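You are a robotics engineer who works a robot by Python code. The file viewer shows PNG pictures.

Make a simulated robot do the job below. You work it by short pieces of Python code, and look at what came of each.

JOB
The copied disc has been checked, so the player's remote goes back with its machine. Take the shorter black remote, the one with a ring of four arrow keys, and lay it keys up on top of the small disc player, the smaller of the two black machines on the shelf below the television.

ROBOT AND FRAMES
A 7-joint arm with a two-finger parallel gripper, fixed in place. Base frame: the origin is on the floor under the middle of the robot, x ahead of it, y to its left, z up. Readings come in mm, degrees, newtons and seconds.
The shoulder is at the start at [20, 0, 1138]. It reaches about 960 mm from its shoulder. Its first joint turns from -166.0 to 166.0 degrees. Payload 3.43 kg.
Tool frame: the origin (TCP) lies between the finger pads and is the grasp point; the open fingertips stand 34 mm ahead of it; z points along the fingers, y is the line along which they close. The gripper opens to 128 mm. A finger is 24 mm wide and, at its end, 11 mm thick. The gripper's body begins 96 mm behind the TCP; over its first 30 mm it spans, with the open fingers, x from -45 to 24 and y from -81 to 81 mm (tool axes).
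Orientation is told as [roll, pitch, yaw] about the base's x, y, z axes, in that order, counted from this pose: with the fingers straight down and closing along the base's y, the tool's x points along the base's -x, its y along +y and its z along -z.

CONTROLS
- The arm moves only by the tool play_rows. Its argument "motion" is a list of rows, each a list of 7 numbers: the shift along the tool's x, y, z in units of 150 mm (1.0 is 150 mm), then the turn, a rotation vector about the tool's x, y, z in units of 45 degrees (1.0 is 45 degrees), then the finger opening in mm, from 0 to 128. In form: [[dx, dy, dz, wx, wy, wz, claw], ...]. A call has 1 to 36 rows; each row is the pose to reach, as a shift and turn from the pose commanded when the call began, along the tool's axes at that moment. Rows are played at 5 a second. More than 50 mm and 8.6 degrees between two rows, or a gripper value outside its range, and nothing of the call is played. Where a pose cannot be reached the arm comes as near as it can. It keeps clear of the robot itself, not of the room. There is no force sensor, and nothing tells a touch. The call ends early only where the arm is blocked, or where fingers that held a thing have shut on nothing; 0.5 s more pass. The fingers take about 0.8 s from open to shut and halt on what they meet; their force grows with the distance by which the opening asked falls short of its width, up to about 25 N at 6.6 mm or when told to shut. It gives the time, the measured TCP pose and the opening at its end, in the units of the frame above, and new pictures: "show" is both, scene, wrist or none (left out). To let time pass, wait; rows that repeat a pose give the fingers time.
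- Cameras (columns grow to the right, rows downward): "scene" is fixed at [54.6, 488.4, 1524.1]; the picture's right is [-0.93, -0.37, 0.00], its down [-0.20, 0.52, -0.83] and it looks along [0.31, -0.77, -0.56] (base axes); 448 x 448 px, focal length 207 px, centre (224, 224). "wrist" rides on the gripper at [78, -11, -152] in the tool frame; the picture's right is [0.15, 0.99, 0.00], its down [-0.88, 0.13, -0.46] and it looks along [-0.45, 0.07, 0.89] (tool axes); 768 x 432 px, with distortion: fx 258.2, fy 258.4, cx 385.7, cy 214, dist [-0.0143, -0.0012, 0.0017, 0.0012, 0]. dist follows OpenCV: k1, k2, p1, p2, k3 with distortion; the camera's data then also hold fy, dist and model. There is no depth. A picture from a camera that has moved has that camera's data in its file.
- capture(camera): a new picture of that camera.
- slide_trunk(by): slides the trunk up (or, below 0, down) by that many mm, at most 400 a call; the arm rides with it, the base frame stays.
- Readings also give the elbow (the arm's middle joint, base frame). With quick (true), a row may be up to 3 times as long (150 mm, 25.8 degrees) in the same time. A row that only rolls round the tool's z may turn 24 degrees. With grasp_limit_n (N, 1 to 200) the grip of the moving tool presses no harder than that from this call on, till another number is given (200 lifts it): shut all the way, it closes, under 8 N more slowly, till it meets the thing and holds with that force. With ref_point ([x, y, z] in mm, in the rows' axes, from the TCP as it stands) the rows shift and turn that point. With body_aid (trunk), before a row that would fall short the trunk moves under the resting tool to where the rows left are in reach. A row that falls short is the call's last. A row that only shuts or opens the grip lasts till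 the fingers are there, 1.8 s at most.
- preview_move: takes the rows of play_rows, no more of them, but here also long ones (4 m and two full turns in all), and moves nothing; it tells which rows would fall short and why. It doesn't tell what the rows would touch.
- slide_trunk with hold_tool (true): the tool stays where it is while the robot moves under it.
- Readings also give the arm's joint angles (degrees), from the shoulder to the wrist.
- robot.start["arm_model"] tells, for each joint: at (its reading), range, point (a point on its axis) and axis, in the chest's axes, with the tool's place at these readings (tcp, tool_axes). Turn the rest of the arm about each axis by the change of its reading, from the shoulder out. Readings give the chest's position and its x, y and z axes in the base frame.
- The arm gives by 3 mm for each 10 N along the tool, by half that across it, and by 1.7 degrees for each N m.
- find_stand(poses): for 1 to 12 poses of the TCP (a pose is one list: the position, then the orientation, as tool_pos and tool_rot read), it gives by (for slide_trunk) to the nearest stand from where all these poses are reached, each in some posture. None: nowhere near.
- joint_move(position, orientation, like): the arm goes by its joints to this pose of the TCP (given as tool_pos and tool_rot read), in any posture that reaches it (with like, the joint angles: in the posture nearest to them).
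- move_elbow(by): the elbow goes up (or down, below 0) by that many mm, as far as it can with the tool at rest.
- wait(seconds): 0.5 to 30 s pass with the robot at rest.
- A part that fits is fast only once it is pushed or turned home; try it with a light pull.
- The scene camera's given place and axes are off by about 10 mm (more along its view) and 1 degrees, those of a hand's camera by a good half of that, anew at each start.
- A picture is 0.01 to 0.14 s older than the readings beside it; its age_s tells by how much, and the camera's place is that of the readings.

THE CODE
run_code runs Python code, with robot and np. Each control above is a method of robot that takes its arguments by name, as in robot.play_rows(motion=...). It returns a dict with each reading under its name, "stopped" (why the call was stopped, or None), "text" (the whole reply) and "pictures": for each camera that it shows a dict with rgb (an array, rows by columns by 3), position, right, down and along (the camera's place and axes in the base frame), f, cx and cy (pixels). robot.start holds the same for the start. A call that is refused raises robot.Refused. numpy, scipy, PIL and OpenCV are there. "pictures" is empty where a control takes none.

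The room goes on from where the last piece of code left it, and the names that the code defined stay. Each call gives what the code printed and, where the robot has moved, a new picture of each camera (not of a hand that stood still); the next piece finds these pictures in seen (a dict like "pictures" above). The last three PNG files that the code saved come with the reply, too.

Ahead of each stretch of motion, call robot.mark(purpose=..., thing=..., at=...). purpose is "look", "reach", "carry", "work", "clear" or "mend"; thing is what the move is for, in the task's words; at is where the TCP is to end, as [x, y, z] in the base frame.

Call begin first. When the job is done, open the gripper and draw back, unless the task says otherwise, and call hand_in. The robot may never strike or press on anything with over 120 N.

Request:
begin()

```text
The code runs in /workdir/runs/start0.
clock: 0.0
tool_pos: [263.0, -499.3, 1152.5]
tool_rot: [0.0, 0.0, 0.0]
opening: 128.2
joint angles: [60.3, 28.7, -5.9, 72.7, 2.9, 78.7, -66.0]
elbow: [121.0, -178.4, 1435.5]
trunk travel left (down, up): [-202.0, 122.0]
chest position: [0.1, -0.7, 1137.4]
chest axes: [[1.0, -0.0002, 0.0], [0.0002, 1.0, 0.0], [0.0, 0.0, 1.0]]
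at 0 s; pictures: scene, wrist
```

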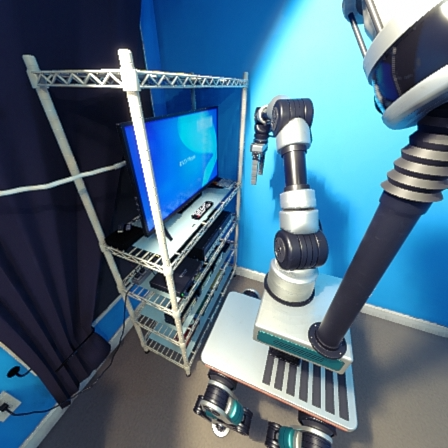

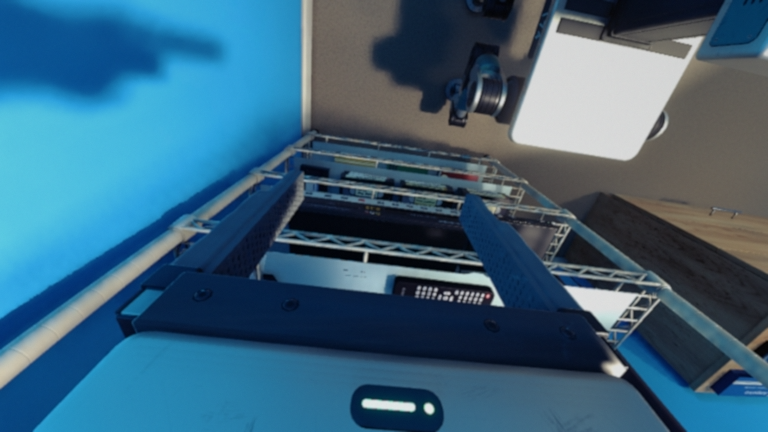

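```python
import cv2, json
from PIL import Image
st=robot.start
print(st.keys())
print(st['text'])
print(st['arm_model'])
for k,p in st['pictures'].items():
    print(k,{a:b for a,b in p.items() if a!='rgb'})
def crop(p,box,s,name):
    im=p['rgb'] if isinstance(p,dict) else p
    x0,y0,x1,y1=box
    c=cv2.resize(np.asarray(im)[y0:y1,x0:x1].astype(np.uint8),None,fx=s,fy=s,interpolation=cv2.INTER_CUBIC)
    Image.fromarray(c).save(name)
crop(st['pictures']['scene'],(100,150,260,330),6,'a.png')
crop(st['pictures']['wrist'],(230,110,690,340),3,'b.png')
```

```text
dict_keys(['stopped', 'text', 'clock', 'tool_pos', 'tool_rot', 'opening', 'joint angles', 'elbow', 'trunk travel left (down, up)', 'chest position', 'chest axes', 'pictures', 'arm_model'])
clock: 0.0
tool_pos: [263.0, -499.3, 1152.5]
tool_rot: [0.0, 0.0, 0.0]
opening: 128.2
joint angles: [60.3, 28.7, -5.9, 72.7, 2.9, 78.7, -66.0]
elbow: [121.0, -178.4, 1435.5]
trunk travel left (down, up): [-202.0, 122.0]
chest position: [0.1, -0.7, 1137.4]
chest axes: [[1.0, -0.0002, 0.0], [0.0002, 1.0, 0.0], [0.0, 0.0, 1.0]]
{'at': [60.26, 28.74, -5.89, 72.72, 2.87, 78.66, -65.96], 'range': [[-164.0, 164.0], [-84.0, 118.0], [-147.0, 147.0], [2.0, 147.0], [-164.0, 164.0], [-115.0, 115.0], [-172.0, 172.0]], 'point': [[20.0, 0.0, -150.0], [20.0, 0.0, 0.0], [45.8, -45.1, 94.7], [118.2, -179.4, 298.4], [167.4, -285.5, 311.7], [262.4, -498.6, 265.0], [262.3, -498.7, 195.0]], 'axis': [[0.0, 0.0, -1.0], [0.8683, 0.496, 0.0], [0.2385, -0.4176, 0.8768], [0.9084, 0.4153, -0.0493], [0.3988, -0.8958, -0.1964], [0.9135, 0.4068, -0.0003], [-0.0002, -0.0004, -1.0]], 'slides': [False, False, False, False, False, False, False], 'tcp': [262.3, -498.7, 14.0], 'tool_axes': [[-1.0, 0.0006, 0.0002], [0.0006, 1.0, -0.0004], [-0.0002, -0.0004, -1.0]]}
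scene {'position': array([  54.6,  488.4, 1524.1]), 'right': array([-0.93  , -0.3676,  0.    ]), 'down': array([-0.2048,  0.5182, -0.8304]), 'along': array([ 0.3053, -0.7722, -0.5572]), 'f': 206.9, 'cx': 224.0, 'cy': 224.0, 'age_s': 0.095}
wrist {'position': array([ 183.8, -509.9, 1305. ]), 'right': array([-1.456e-01,  9.893e-01,  1.000e-04]), 'down': array([0.881 , 0.1297, 0.455 ]), 'along': array([ 0.4502,  0.0663, -0.8904]), 'f': 258.2, 'cx': 385.7, 'cy': 214.0, 'fy': 258.4, 'dist': array([-0.0143, -0.0012,  0.0017,  0.0012,  0.    ]), 'model': 'radial', 'age_s': 0.069}
at 0 s; pictures: a.png, b.png
```

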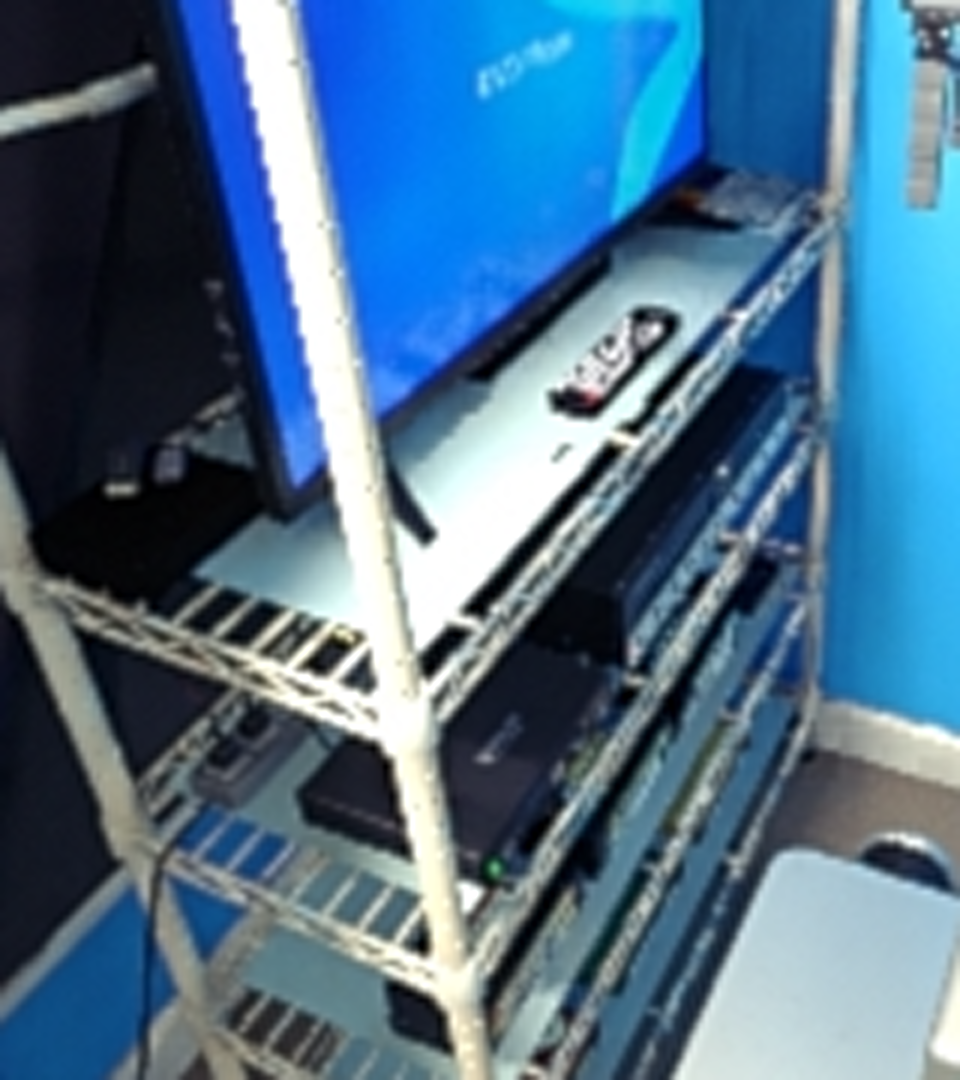

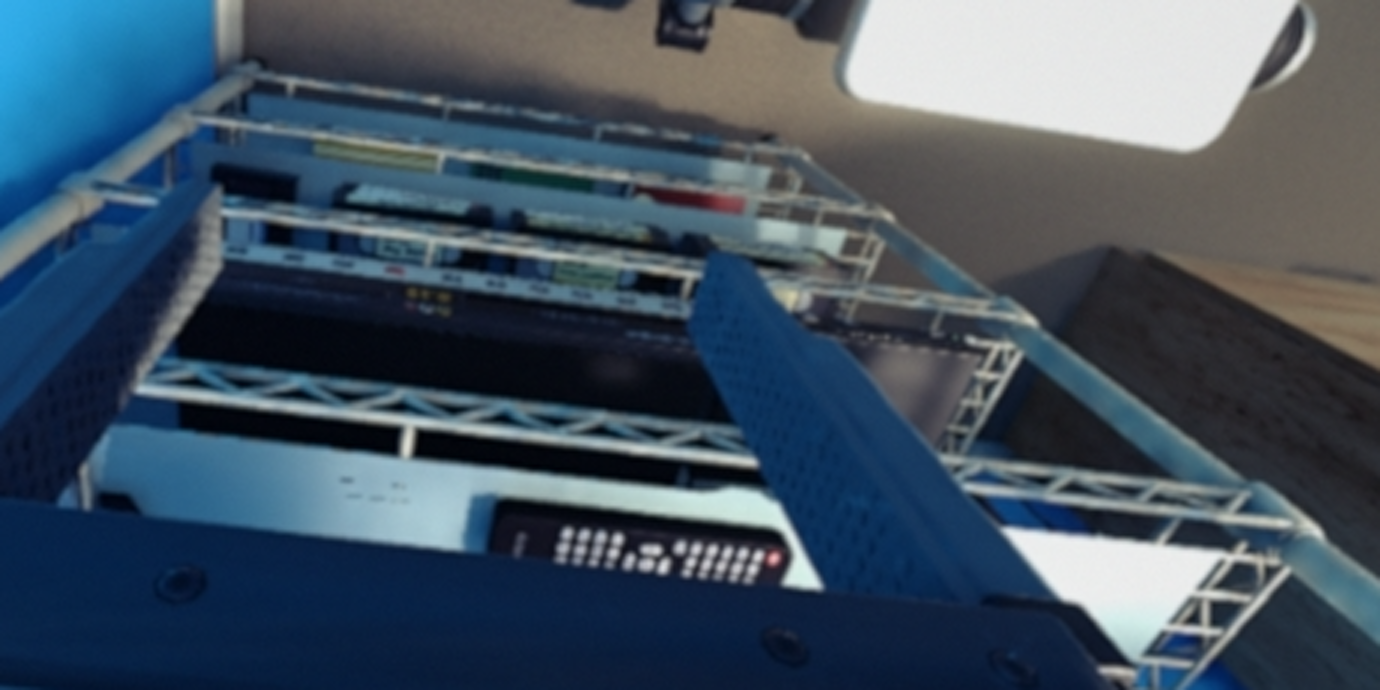

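```python
from scipy.spatial.transform import Rotation as Rot
def ray(p,u,v):
    fx=p['f'];fy=p.get('fy',fx)
    if 'dist' in p and p['dist'] is not None:
        K=np.array([[fx,0,p['cx']],[0,fy,p['cy']],[0,0,1.]])
        x,y=cv2.undistortPoints(np.array([[[u,v]]],float),K,np.array(p['dist'],float))[0,0]
    else:
        x=(u-p['cx'])/fx;y=(v-p['cy'])/fy
    d=np.array(p['right'])*x+np.array(p['down'])*y+np.array(p['along'])
    return np.array(p['position'],float),d/np.linalg.norm(d)
def proj(p,X):
    X=np.atleast_2d(np.array(X,float))-p['position']
    c=np.stack([X@p['right'],X@p['down'],X@p['along']],1)
    fx=p['f'];fy=p.get('fy',fx)
    K=np.array([[fx,0,p['cx']],[0,fy,p['cy']],[0,0,1.]])
    d=np.array(p.get('dist',np.zeros(5)),float)
    return cv2.projectPoints(c,np.zeros(3),np.zeros(3),K,d)[0][:,0]
def tri(*obs):
    A=np.zeros((3,3));b=np.zeros(3);rs=[]
    for p,u,v in obs:
        o,d=ray(p,u,v);M=np.eye(3)-np.outer(d,d);A+=M;b+=M@o;rs.append((o,M))
    X=np.linalg.solve(A,b)
    return X.round(1),[round(float(np.linalg.norm(M@(X-o))),1) for o,M in rs]
def onz(p,u,v,z):
    o,d=ray(p,u,v);return (o+d*(z-o[2])/d[2]).round(1)
def avg(cam,n=8):
    ps=[robot.capture(camera=cam)['pictures'][cam] for i in range(n)]
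    p=dict(ps[0]);p['rgb']=np.mean([q['rgb'] for q in ps],0).round().astype(np.uint8);return p
S0=avg('scene');W0=avg('wrist')
def s(x,y):return (S0,100+(x+.5)/6-.5,150+(y+.5)/6-.5)
def w(x,y):return (W0,230+(x+.5)/3-.5,110+(y+.5)/3-.5)
print('red btn',tri(s(593,397),w(773,558)))
print('FL post tv shelf',tri(s(408,725),w(1290,520)))
print('FL post shelf2',tri(s(458,985),w(1015,312)))
print('FR post tv shelf',tri(s(832,210),(W0,185,226)))
print('FR post shelf2',tri(s(822,425),w(80,195)))
print('FR foot',tri(s(812,750),w(250,70)))
crop(S0,(0,0,448,448),3,'a.png')
crop(S0,(180,170,250,240),14,'b.png')
crop(W0,(370,255,520,325),9,'c.png')
```

```text
red btn (array([ 492.4, -286.5,  974.8]), [8.7, 8.7])
FL post tv shelf (array([447.8,  54.5, 938.5]), [8.9, 8.9])
FL post shelf2 (array([448.8,  53.7, 657.1]), [13.3, 13.3])
FR post tv shelf (array([ 452.2, -812.4,  938.7]), [11.1, 11.1])
FR post shelf2 (array([ 461.8, -826.9,  633.7]), [6.1, 6.1])
FR foot (array([ 455.6, -825.6,   21.3]), [6.3, 6.3])
at 0 s; pictures: a.png, b.png, c.png
```

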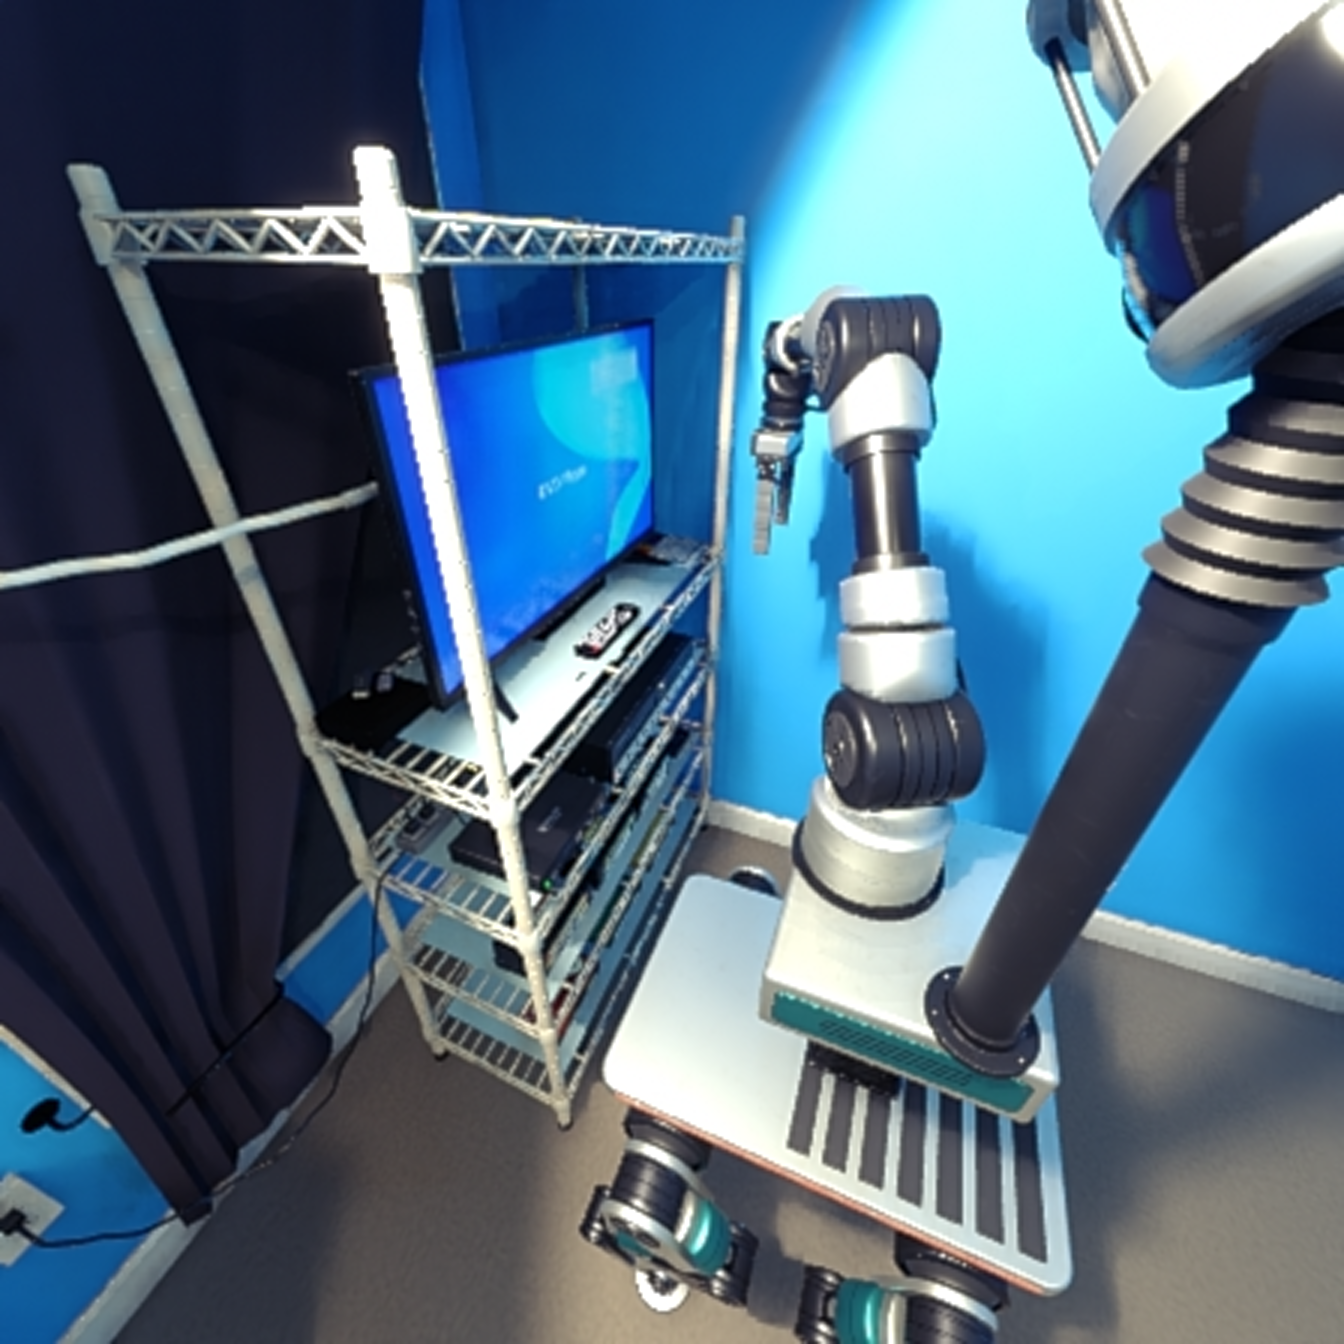

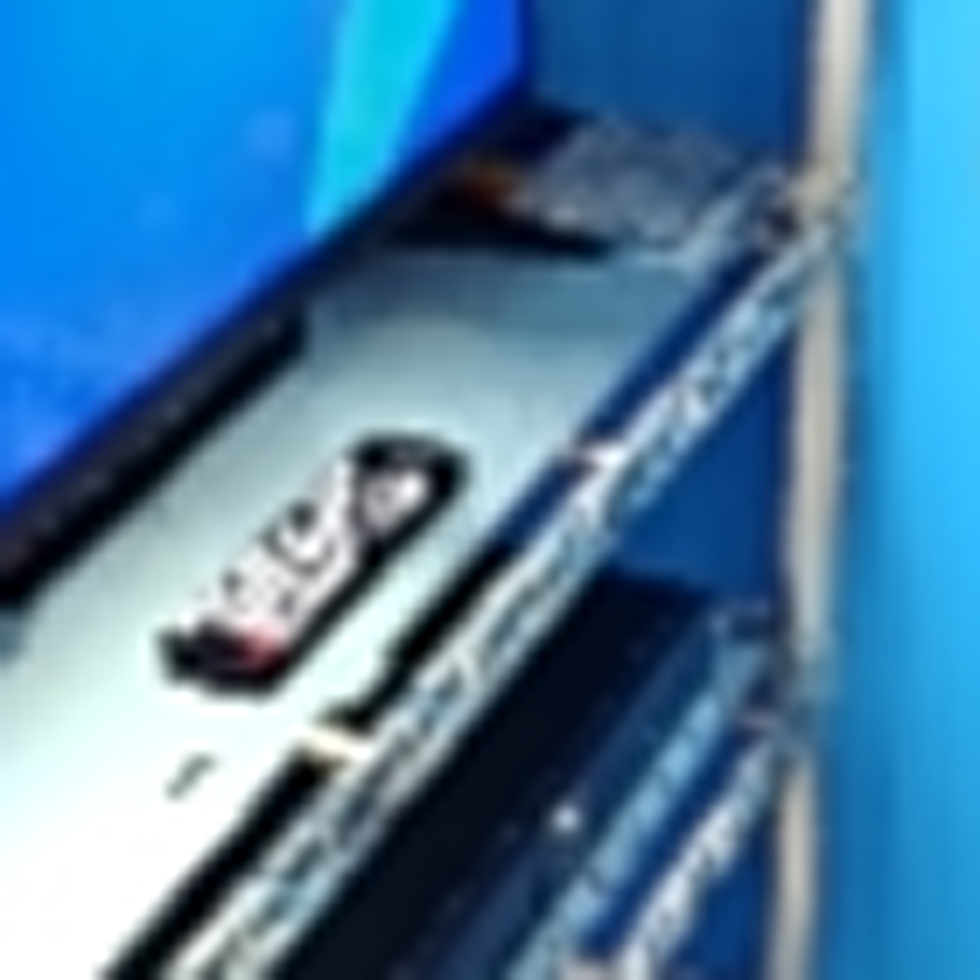

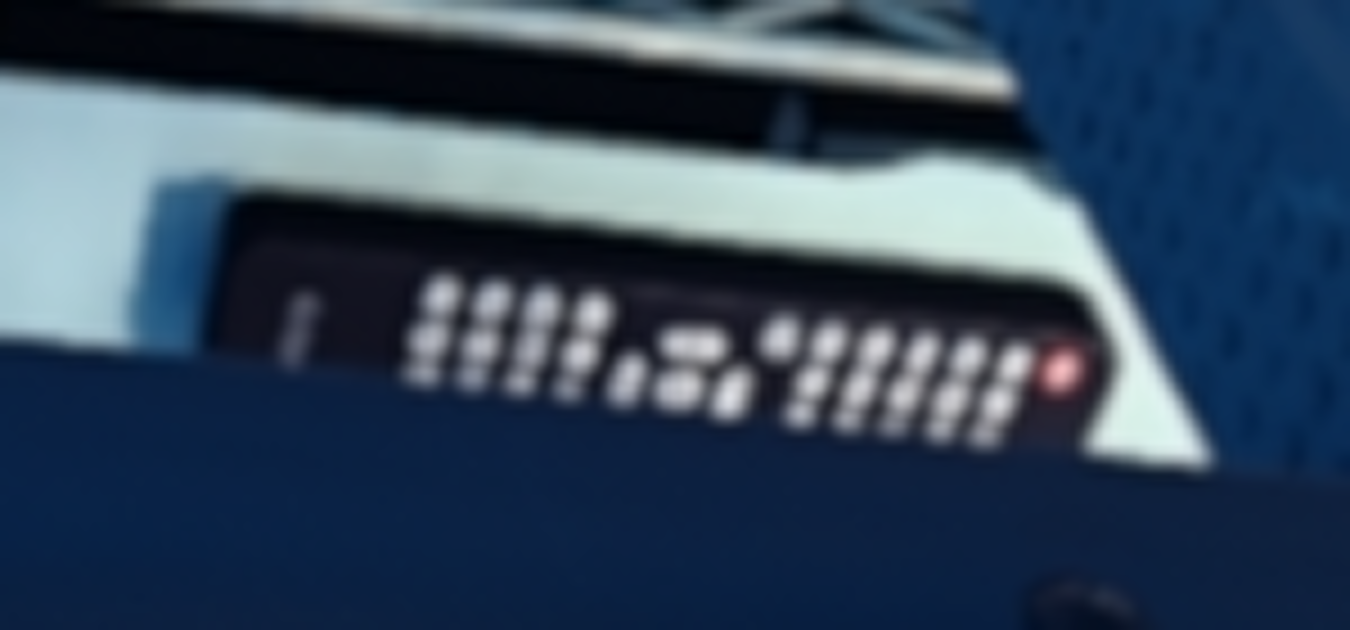

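```python
def gam(p,g=0.55):
    im=p['rgb'] if isinstance(p,dict) else p
    return (255*(im/255.)**g).astype(np.uint8)
S0=avg('scene',16)
crop(gam(S0,0.7),(235,95,295,195),10,'a.png')
crop(gam(S0),(135,235,225,315),13,'b.png')
crop(gam(S0,0.7),(125,165,245,275),10,'c.png')
for z in (950,960):
    print(z,'footL',onz(*s(430,542),z),'footR',onz(*s(738,228),z),'BL post',onz(*s(25,590),z-15))
def ony(p,u,v,y):
    o,d=ray(p,u,v);return (o+d*(y-o[1])/d[1]).round(1)
def onx(p,u,v,x):
    o,d=ray(p,u,v);return (o+d*(x-o[0])/d[0]).round(1)
for x in (560,580,600,620):
    print(x,onx(*s(287,520),x),onx(*s(708,165),x),onx(S0,360/3,370/3,x),onx(S0,655/3,321/3,x))
def wc(x,y):return (W0,370+(x+.5)/9-.5,255+(y+.5)/9-.5)
for z in (950,960):
    print(z,onz(*wc(230,190),z),onz(*wc(1090,285),z),onz(*wc(230,235),z+20),onz(*wc(1120,345),z+20),onz(*wc(680,390),z+21))
```

```text
950 footL [ 541.4 -101.9  950. ] footR [ 540.3 -714.   950. ] BL post [796.1  38.7 935. ]
960 footL [532.9 -91.6 960. ] footR [ 531.8 -693.1  960. ] BL post [783.5  46.3 945. ]
560 [ 560.     8.3 1043.3] [ 560.  -678.  1034.2] [ 560.     2.  1435.4] [ 560.  -705.7 1424.9]
580 [ 580.   -10.7 1024.3] [ 580.  -724.1 1014.8] [ 580.   -17.2 1431.9] [ 580. -753. 1421.]
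600 [ 600.   -29.7 1005.3] [ 600.  -770.3  995.4] [ 600.   -36.5 1428.3] [ 600.  -800.2 1417.1]
620 [620.  -48.7 986.2] [ 620.  -816.4  976.1] [ 620.   -55.7 1424.8] [ 620.  -847.5 1413.2]
950 [ 481.2 -449.4  950. ] [ 480.2 -274.9  950. ] [ 475.1 -451.1  970. ] [ 477.2 -277.5  970. ] [ 499.8 -358.8  971. ]
960 [ 472.8 -451.1  960. ] [ 471.9 -281.6  960. ] [ 466.4 -452.8  980. ] [ 468.5 -284.4  980. ] [ 490.3 -363.3  981. ]
at 0 s; pictures: a.png, b.png, c.png
```

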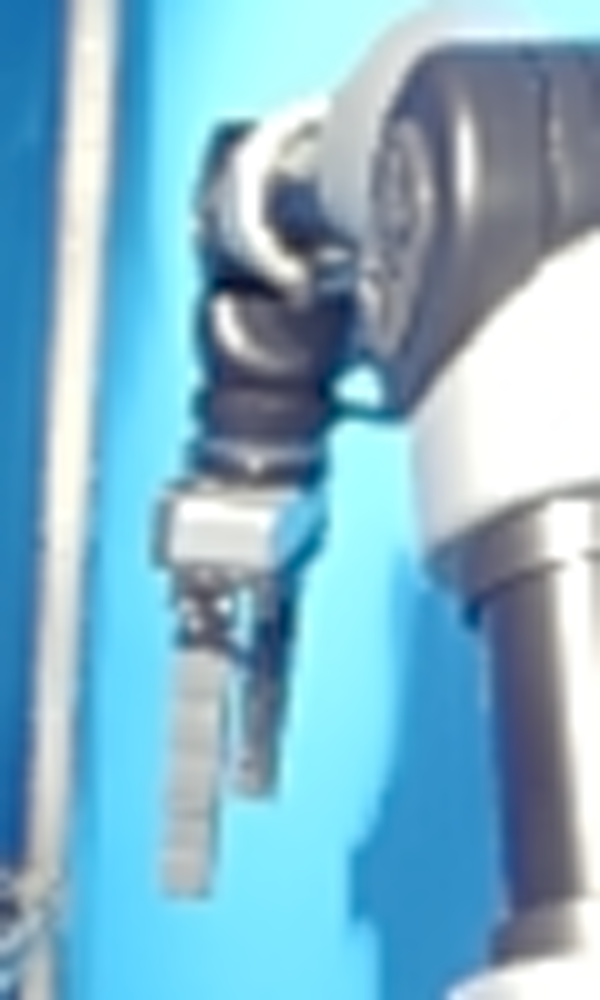

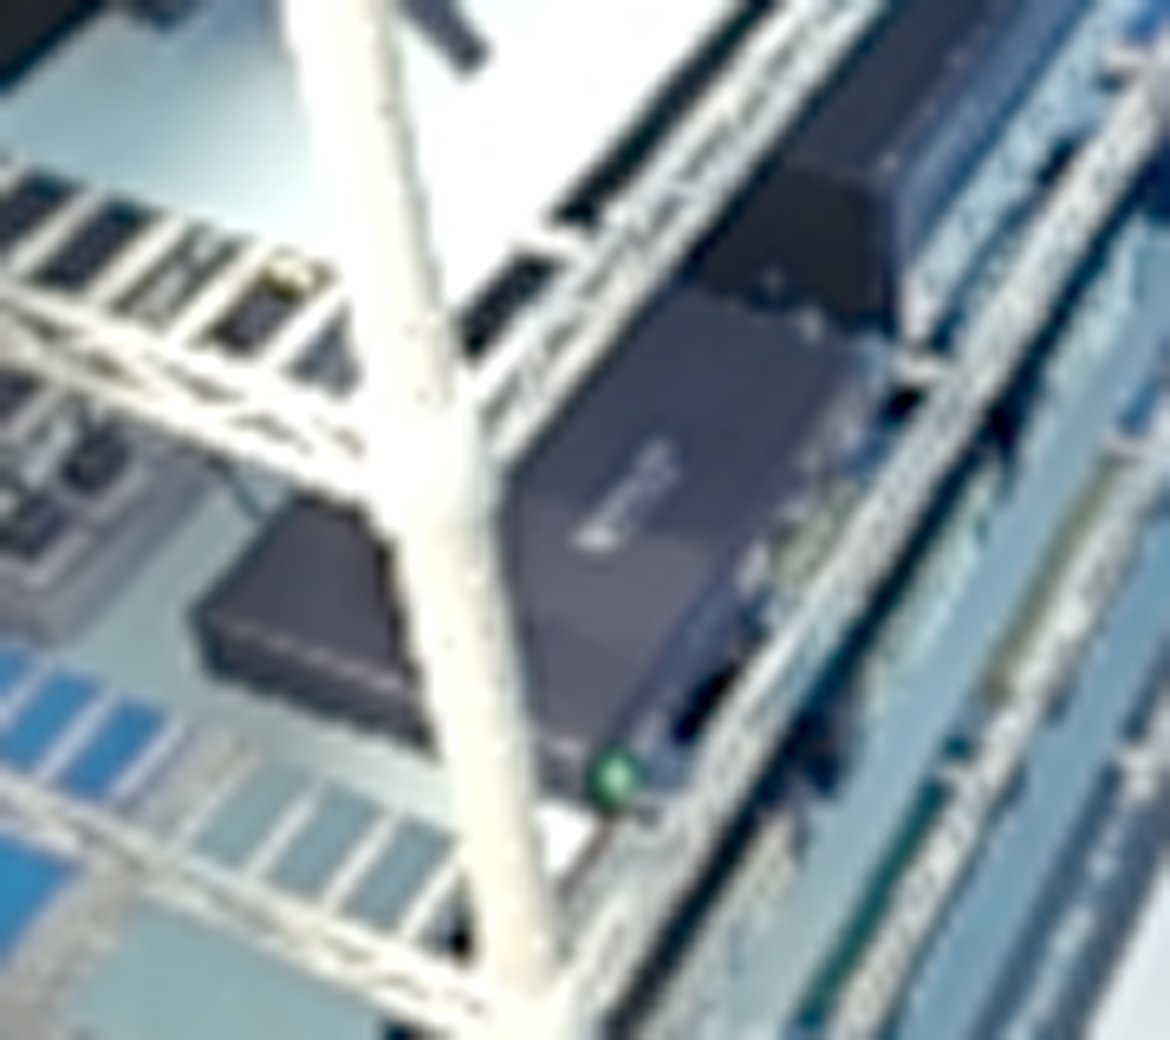

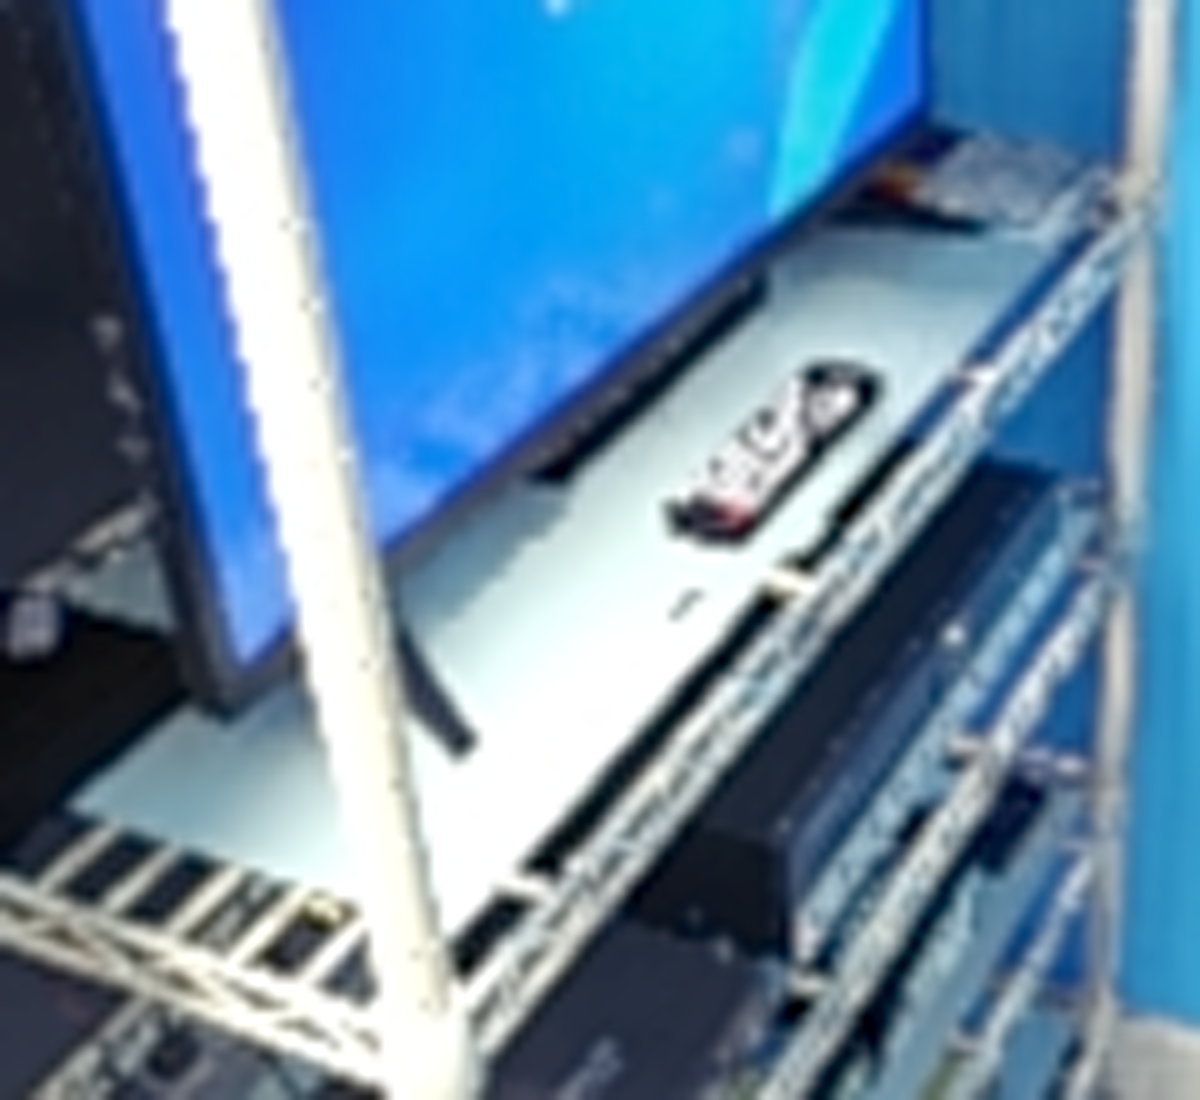

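```python
R0=np.diag([-1.,1,-1])
def Rof(rot): return Rot.from_euler('xyz',rot,degrees=True).as_matrix()@R0
def rotof(R): return Rot.from_matrix(R@R0.T).as_euler('xyz',degrees=True)
def Rtool(az,al,roll=0):
    # heading az (0 = +x), dip al below horizontal, camera underneath
    return (Rot.from_euler('z',az,degrees=True)*Rot.from_euler('x',roll,degrees=True)*Rot.from_euler('y',-(90-al),degrees=True)).as_matrix()@R0
P=np.array(st['tool_pos']);R=Rof(st['tool_rot'])
for nm,(u,v) in dict(hl=(130,335),hr=(622,378),hl2=(35,430),hr2=(680,430),rl=(118,315),rr=(628,370)).items():
    o,d=ray(W0,u,v);o=R.T@(o-P);d=R.T@d
    print(nm,[(o+d*(x-o[0])/d[0]).round(0) for x in (24,15)])
print('cam in scene',(proj(S0,W0['position'])-[235,95])*10,(proj(S0,[P+R@[0,69,34],P+R@[0,-69,34],P+R@[0,0,-251]])-[235,95]+.5)*10)
def sb(x,y):return (S0,135+(x+.5)/13-.5,235+(y+.5)/13-.5)
for z in (690,705):
    print(z,[onz(*sb(*q),z) for q in [(195,612),(590,755),(865,345),(700,295)]])
print('bottom',onz(*sb(212,675),660))
def sc(x,y):return (S0,125+(x+.5)/10-.5,165+(y+.5)/10-.5)
print('dark bar',onz(*sc(560,485),953),onz(*sc(768,295),953))
am=st['arm_model']
def fk(q,chest=(0,0,1137.4)):
    T=np.eye(4);pts=[];axs=[]
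    for i in range(7):
        p=np.array(am['point'][i]);a=np.array(am['axis'][i]);a=a/np.linalg.norm(a)
        pts.append(T[:3,:3]@p+T[:3,3]+chest);axs.append(T[:3,:3]@a)
        r=Rot.from_rotvec(a*np.radians(q[i]-am['at'][i])).as_matrix()
        M=np.eye(4);M[:3,:3]=r;M[:3,3]=p-r@p;T=T@M
    return T[:3,:3]@am['tcp']+T[:3,3]+chest,T[:3,:3]@np.array(am['tool_axes']).T,np.array(pts),np.array(axs)
def rows_of(P,R,poses):
    out=[]
    for p,r,g in poses:
        out.append([*(R.T@(p-P)/150),*(Rot.from_matrix(R.T@r).as_rotvec(degrees=True)/45),g])
    return [[float(x) for x in r] for r in out]
def steps(P,R,poses):
    m=[];
    for p,r,g in poses:
        m.append((np.linalg.norm(p-P),np.degrees(Rot.from_matrix(R.T@r).magnitude())));P,R=p,r
    return np.max(m,0).round(1)
def ease(n,k=0.6):
    t=np.arange(1,n+1)/n;return (1-k)*t+k*(3*t**2-2*t**3)
def slerp(Ra,Rb,t): return Ra@Rot.from_rotvec(Rot.from_matrix(Ra.T@Rb).as_rotvec()*t).as_matrix()
Rg=Rtool(-90,36)
P1=np.array([465.,-315,1070])
C=np.array([360.,-440,1150])
poses1=[((1-t)**2*P+2*t*(1-t)*C+t*t*P1,slerp(R,Rg,t),128+(80-128)*t) for t in ease(17)]
print(steps(P,R,poses1),rotof(Rg))
for p,r,g in poses1[::2]:print(p.round(),(p+r@[0,0,-251]).round())
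print(robot.preview_move(motion=rows_of(P,R,poses1))['text'])
print(robot.find_stand(poses=[[500,-340,987,*rotof(Rg)],[540,-160,735,*rotof(Rtool(0,36))],[320,-200,760,*rotof(Rtool(0,36))],[330,-330,900,*rotof(Rtool(-60,36))]])['text'])
```

```text
hl [array([  24.,  -58., -116.]), array([  15.,  -66., -110.])]
hr [array([  24.,   56., -115.]), array([  15.,   67., -109.])]
hl2 [array([  24.,  -58., -133.]), array([  15.,  -66., -130.])]
hr2 [array([  24.,   61., -126.]), array([  15.,   72., -121.])]
rl [array([  24.,  -64., -111.]), array([  15.,  -73., -105.])]
rr [array([  24.,   60., -113.]), array([  15.,   72., -106.])]
cam in scene [[437.68416258 487.09100416]] [[193.01809953 918.20542466]
 [259.22598446 820.69811879]
 [286.9448433  242.90685583]]
690 [array([671.3, -35.9, 690. ]), array([490.9, -34.6, 690. ]), array([ 493.7, -266.1,  690. ]), array([ 577. , -267.3,  690. ])]
705 [array([660.2, -26.5, 705. ]), array([483. , -25.2, 705. ]), array([ 485.8, -252.5,  705. ]), array([ 567.6, -253.7,  705. ])]
bottom [666.7 -31.2 660. ]
dark bar [ 623.7 -315.5  953. ] [ 625.4 -566.2  953. ]
[22.6  7.8] [  0. -54. -90.]
[ 269. -496. 1152.] [ 263. -490. 1403.]
[ 286. -484. 1151.] [ 266. -460. 1400.]
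[ 311. -467. 1147.] [ 275. -415. 1390.]
[ 339. -444. 1139.] [ 292. -359. 1371.]
[ 370. -416. 1127.] [ 321. -296. 1342.]
[ 400. -387. 1112.] [ 358. -234. 1307.]
[ 428. -357. 1096.] [ 400. -179. 1271.]
[ 450. -332. 1081.] [ 438. -138. 1239.]
[ 465. -315. 1070.] [ 465. -112. 1218.]
every row is in reach
by: 0.0
at 0 s; pictures: scene, wrist
```

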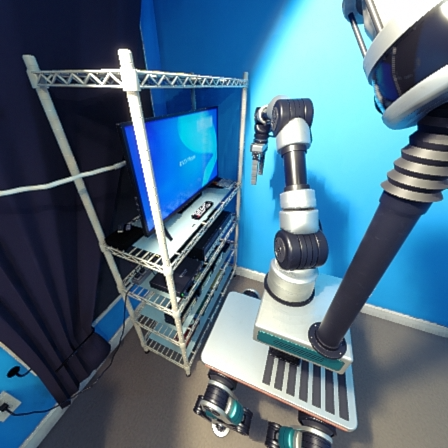

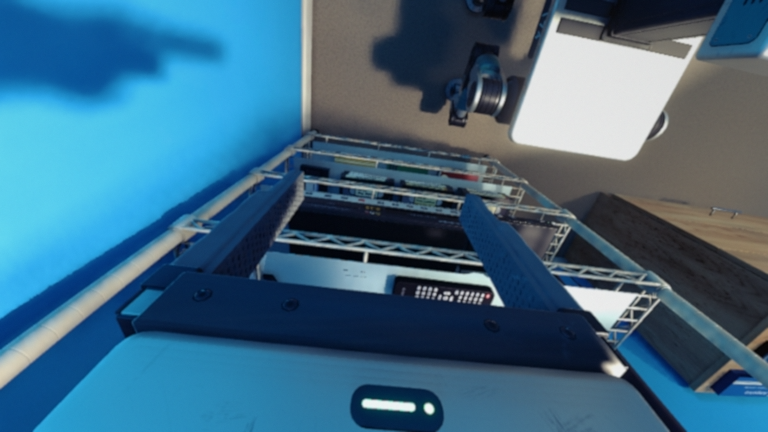

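```python
P1=np.array([470.,-300,1062])
poses1=[((1-t)**2*P+2*t*(1-t)*C+t*t*P1,slerp(R,Rg,t),128+(80-128)*t) for t in ease(17)]
robot.mark(purpose="reach",thing="shorter black remote",at=P1.tolist())
r1=robot.play_rows(motion=rows_of(P,R,poses1))
print(r1['text'])
W1=avg('wrist');S1=avg('scene')
crop(W1,(0,0,768,432),2,'a.png')
crop(S1,(110,100,310,300),5,'b.png')
```

```text
clock: 4.1
tool_pos: [469.6, -297.1, 1062.0]
tool_rot: [0.0, -54.1, -90.0]
opening: 80.0
joint angles: [-12.3, 30.0, -29.8, 110.5, -58.7, 46.2, 121.3]
elbow: [225.2, 26.5, 1436.7]
joints allow a turn about the tool's z of: [150.0, -300.0]
trunk travel left (down, up): [-202.0, 122.0]
chest position: [0.1, -0.7, 1137.4]
chest axes: [[1.0, 0.0, 0.0], [0.0, 1.0, 0.0], [0.0, 0.0, 1.0]]
at 4 s; pictures: scene, wrist, a.png, b.png
```

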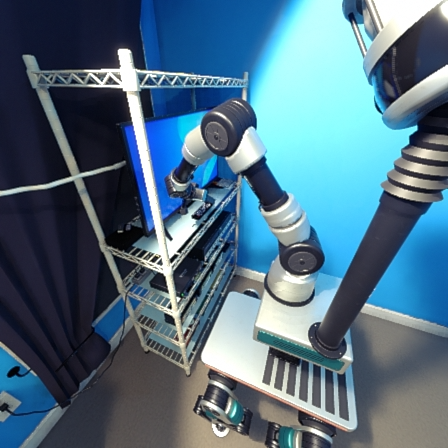

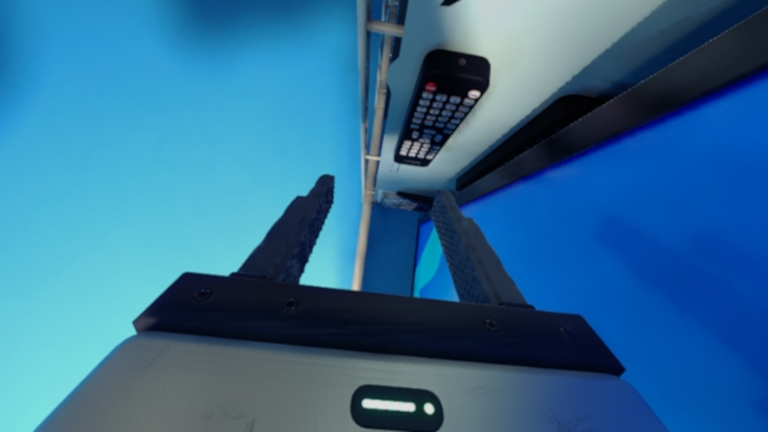

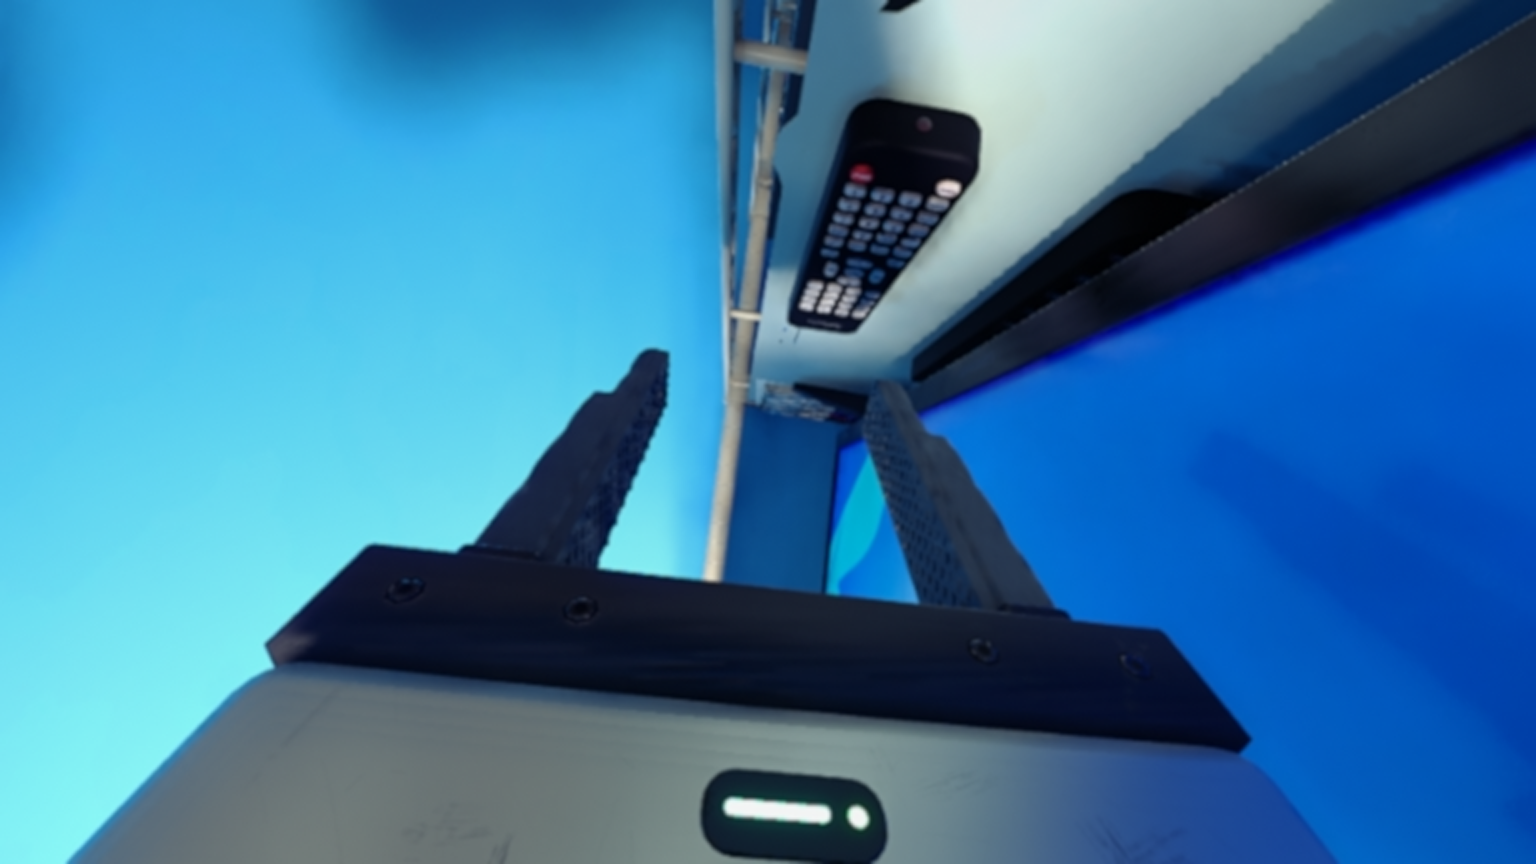

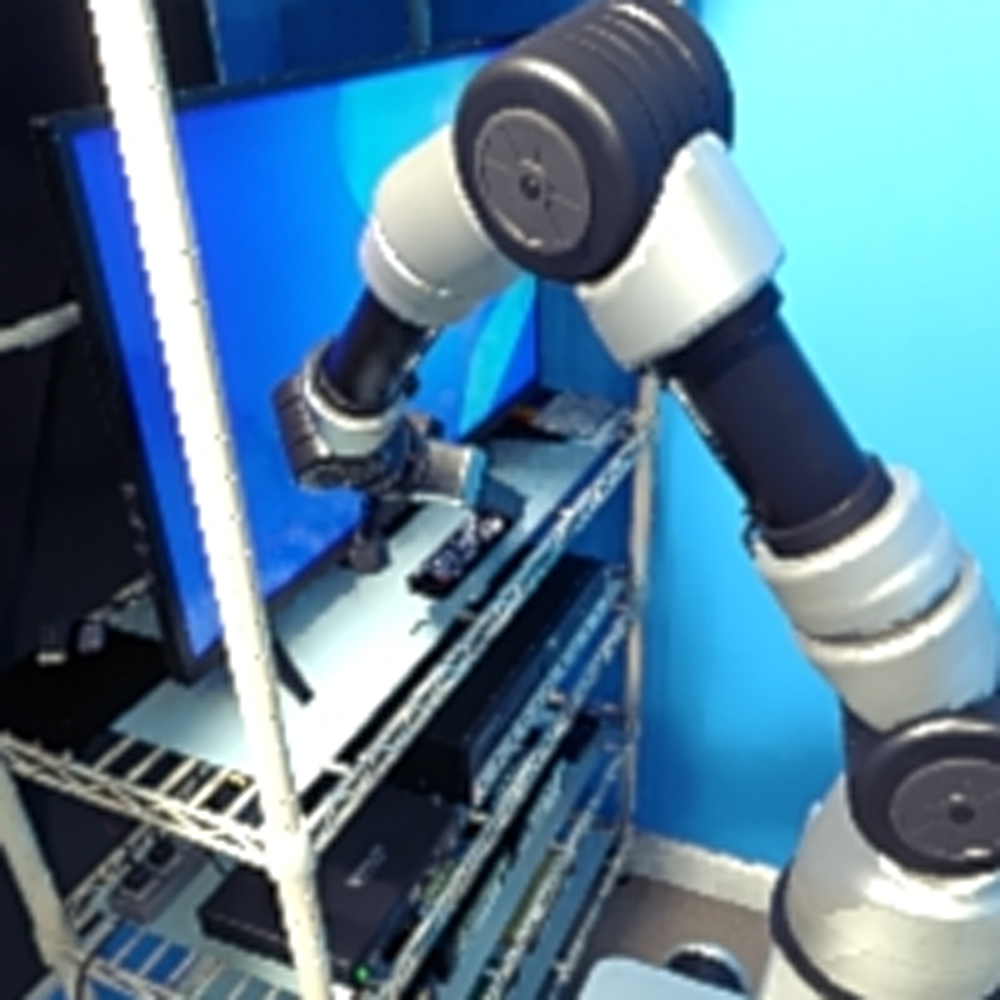

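```python
crop(gam(W1,0.6),(380,35,510,180),8,'a.png')
crop(gam(W1,0.45),(440,70,660,210),6,'b.png')
crop(gam(S1,0.7),(155,160,225,230),14,'c.png')
print((proj(S1,W1['position'])-[155,160]+.5)*14, W1['position'])
```

```text
[[466.18896721 759.13427488]] [ 456.7 -128.6 1090.2]
at 4 s; pictures: a.png, b.png, c.png
```

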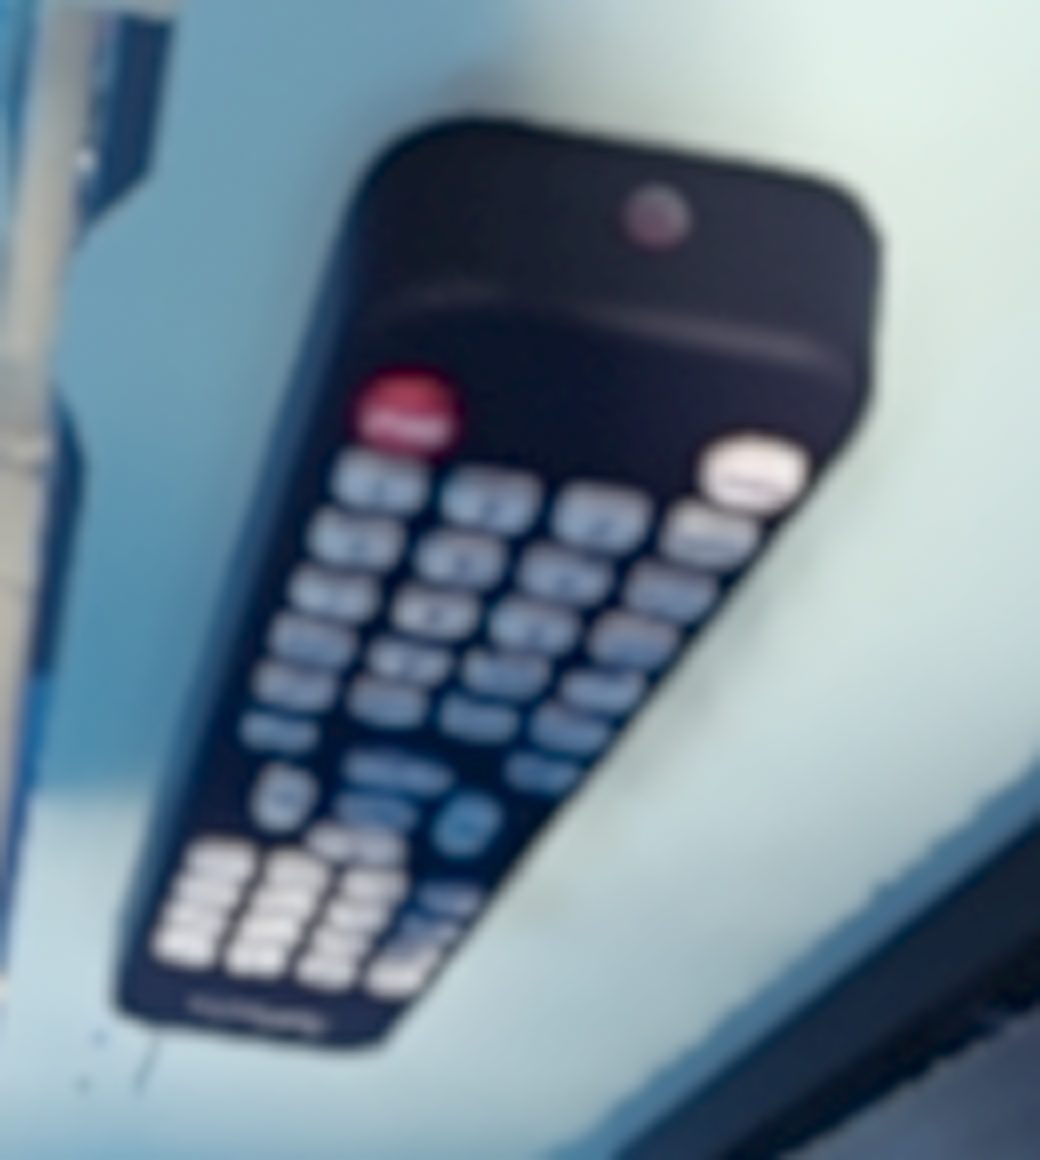

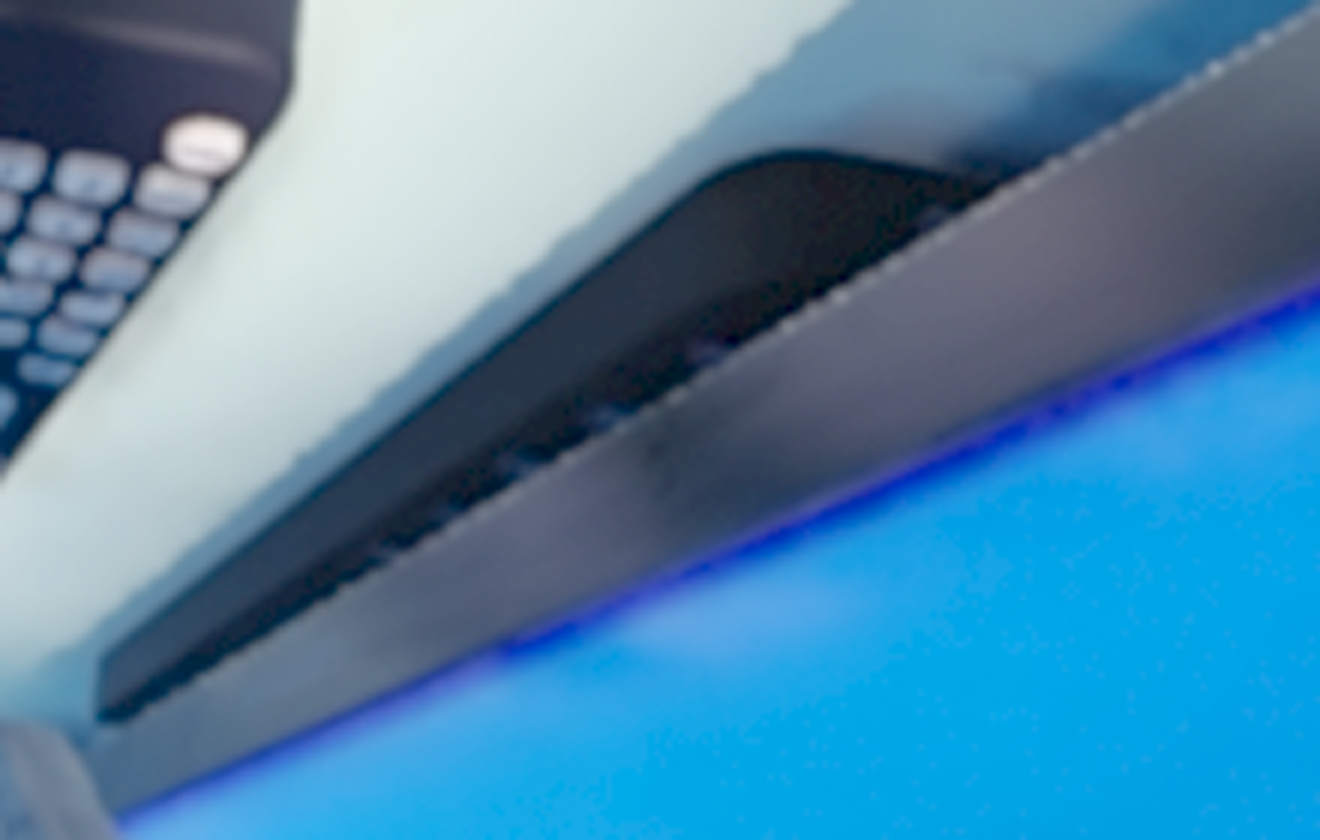

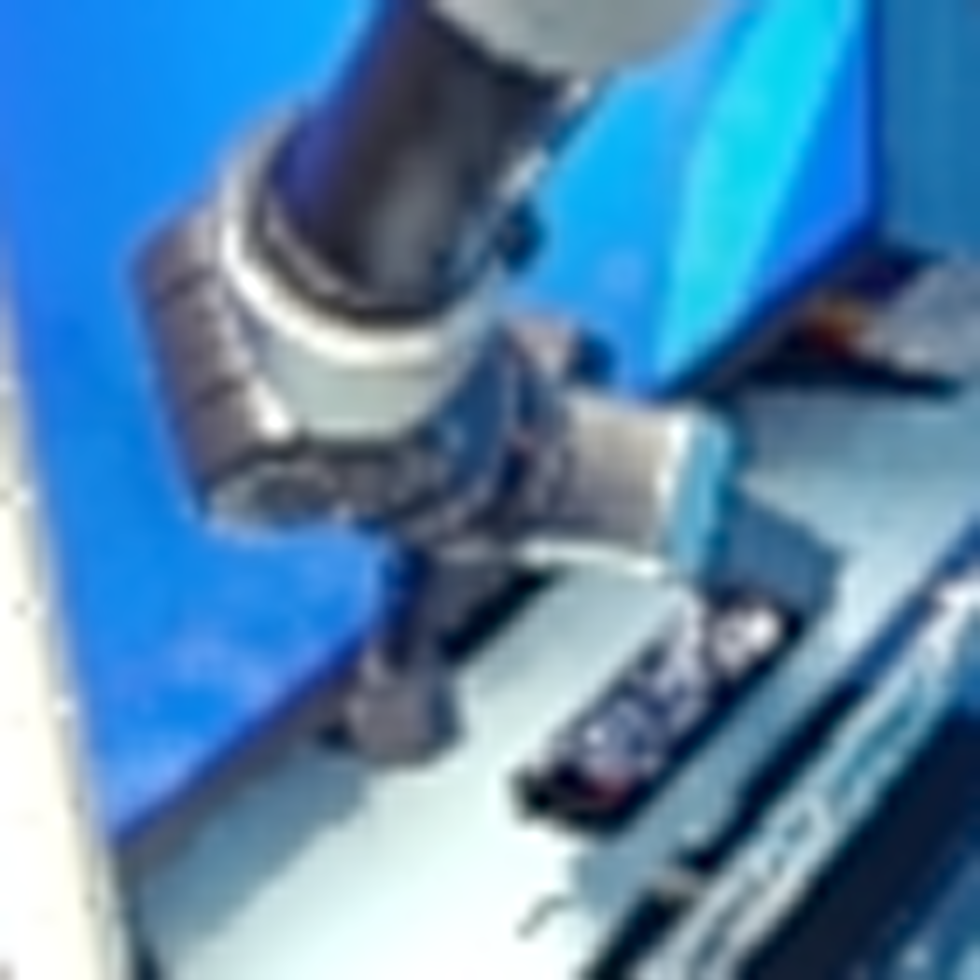

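```python
def cr(p,o,s): return lambda x,y:(p,o[0]+(x+.5)/s-.5,o[1]+(y+.5)/s-.5)
a0=cr(W0,(370,255),9);a1=cr(W1,(380,35),8)
k0=[(1060,370),(1017,360),(968,357),(922,350),(873,345),(825,340),(778,335),(695,343),(680,390),(595,310),(545,303),(493,298),(440,295)]
k1=[(407,415),(380,485),(355,542),(333,595),(313,641),(295,686),(278,728),(283,798),(375,812),(222,862),(210,892),(197,920),(185,946)]
for a,b in zip(k0,k1):print(tri(a0(*a),a1(*b)))
def ov(p,box,s,name,lines=[],g=0.6,pts=[]):
    x0,y0,x1,y1=box
    c=cv2.resize(gam(p,g)[y0:y1,x0:x1],None,fx=s,fy=s,interpolation=cv2.INTER_CUBIC)
    for L in lines:
        q=((proj(p,L)-[x0,y0]+.5)*s-.5).round().astype(np.int32)
        cv2.polylines(c,[q],True,(255,0,0),1,cv2.LINE_AA)
    for X in pts:
        q=((proj(p,X)[0]-[x0,y0]+.5)*s-.5).round().astype(int);cv2.circle(c,tuple(int(v) for v in q),3,(0,255,0),-1)
    Image.fromarray(c).save(name)
def fing(r):
    P=np.array(r['tool_pos']);R=Rof(r['tool_rot']);h=r['opening']/2;L=[]
    for sg in (1,-1):
        L.append([P+R@np.array(v) for v in [(12,sg*h,34),(-12,sg*h,34),(-12,sg*h,-60),(12,sg*h,-60)]])
        L.append([P+R@np.array(v) for v in [(12,sg*h,34),(12,sg*(h+11),34),(12,sg*(h+11),0),(12,sg*h,0)]])
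    return L
ov(W1,(230,160,540,320),5,'a.png',fing(r1),0.5)
ov(W0,(230,160,540,320),5,'b.png',fing(st),0.5)
ov(W1,(340,0,480,230),5,'c.png',[],0.7)
```

```text
(array([ 485.9, -287.7,  971.5]), [1.7, 1.7])
(array([ 485.3, -296.8,  971.7]), [2.4, 2.4])
(array([ 485.5, -306.3,  971.7]), [2.0, 2.0])
(array([ 485.3, -315.6,  971.6]), [2.2, 2.2])
(array([ 485.4, -325.1,  971.3]), [2.0, 2.0])
(array([ 485.5, -334.5,  971.3]), [1.9, 1.9])
(array([ 485.5, -343.8,  971.4]), [1.9, 1.9])
(array([ 489.2, -359.2,  971.9]), [1.8, 1.8])
(array([ 500.8, -359.1,  972.1]), [1.5, 1.5])
(array([ 484.9, -379.9,  971.3]), [2.2, 2.2])
(array([ 484.9, -389.6,  971.2]), [2.3, 2.3])
(array([ 484.8, -399.6,  971.2]), [2.1, 2.1])
(array([ 484.9, -409.7,  971.3]), [1.7, 1.7])
at 4 s; pictures: a.png, b.png, c.png
```

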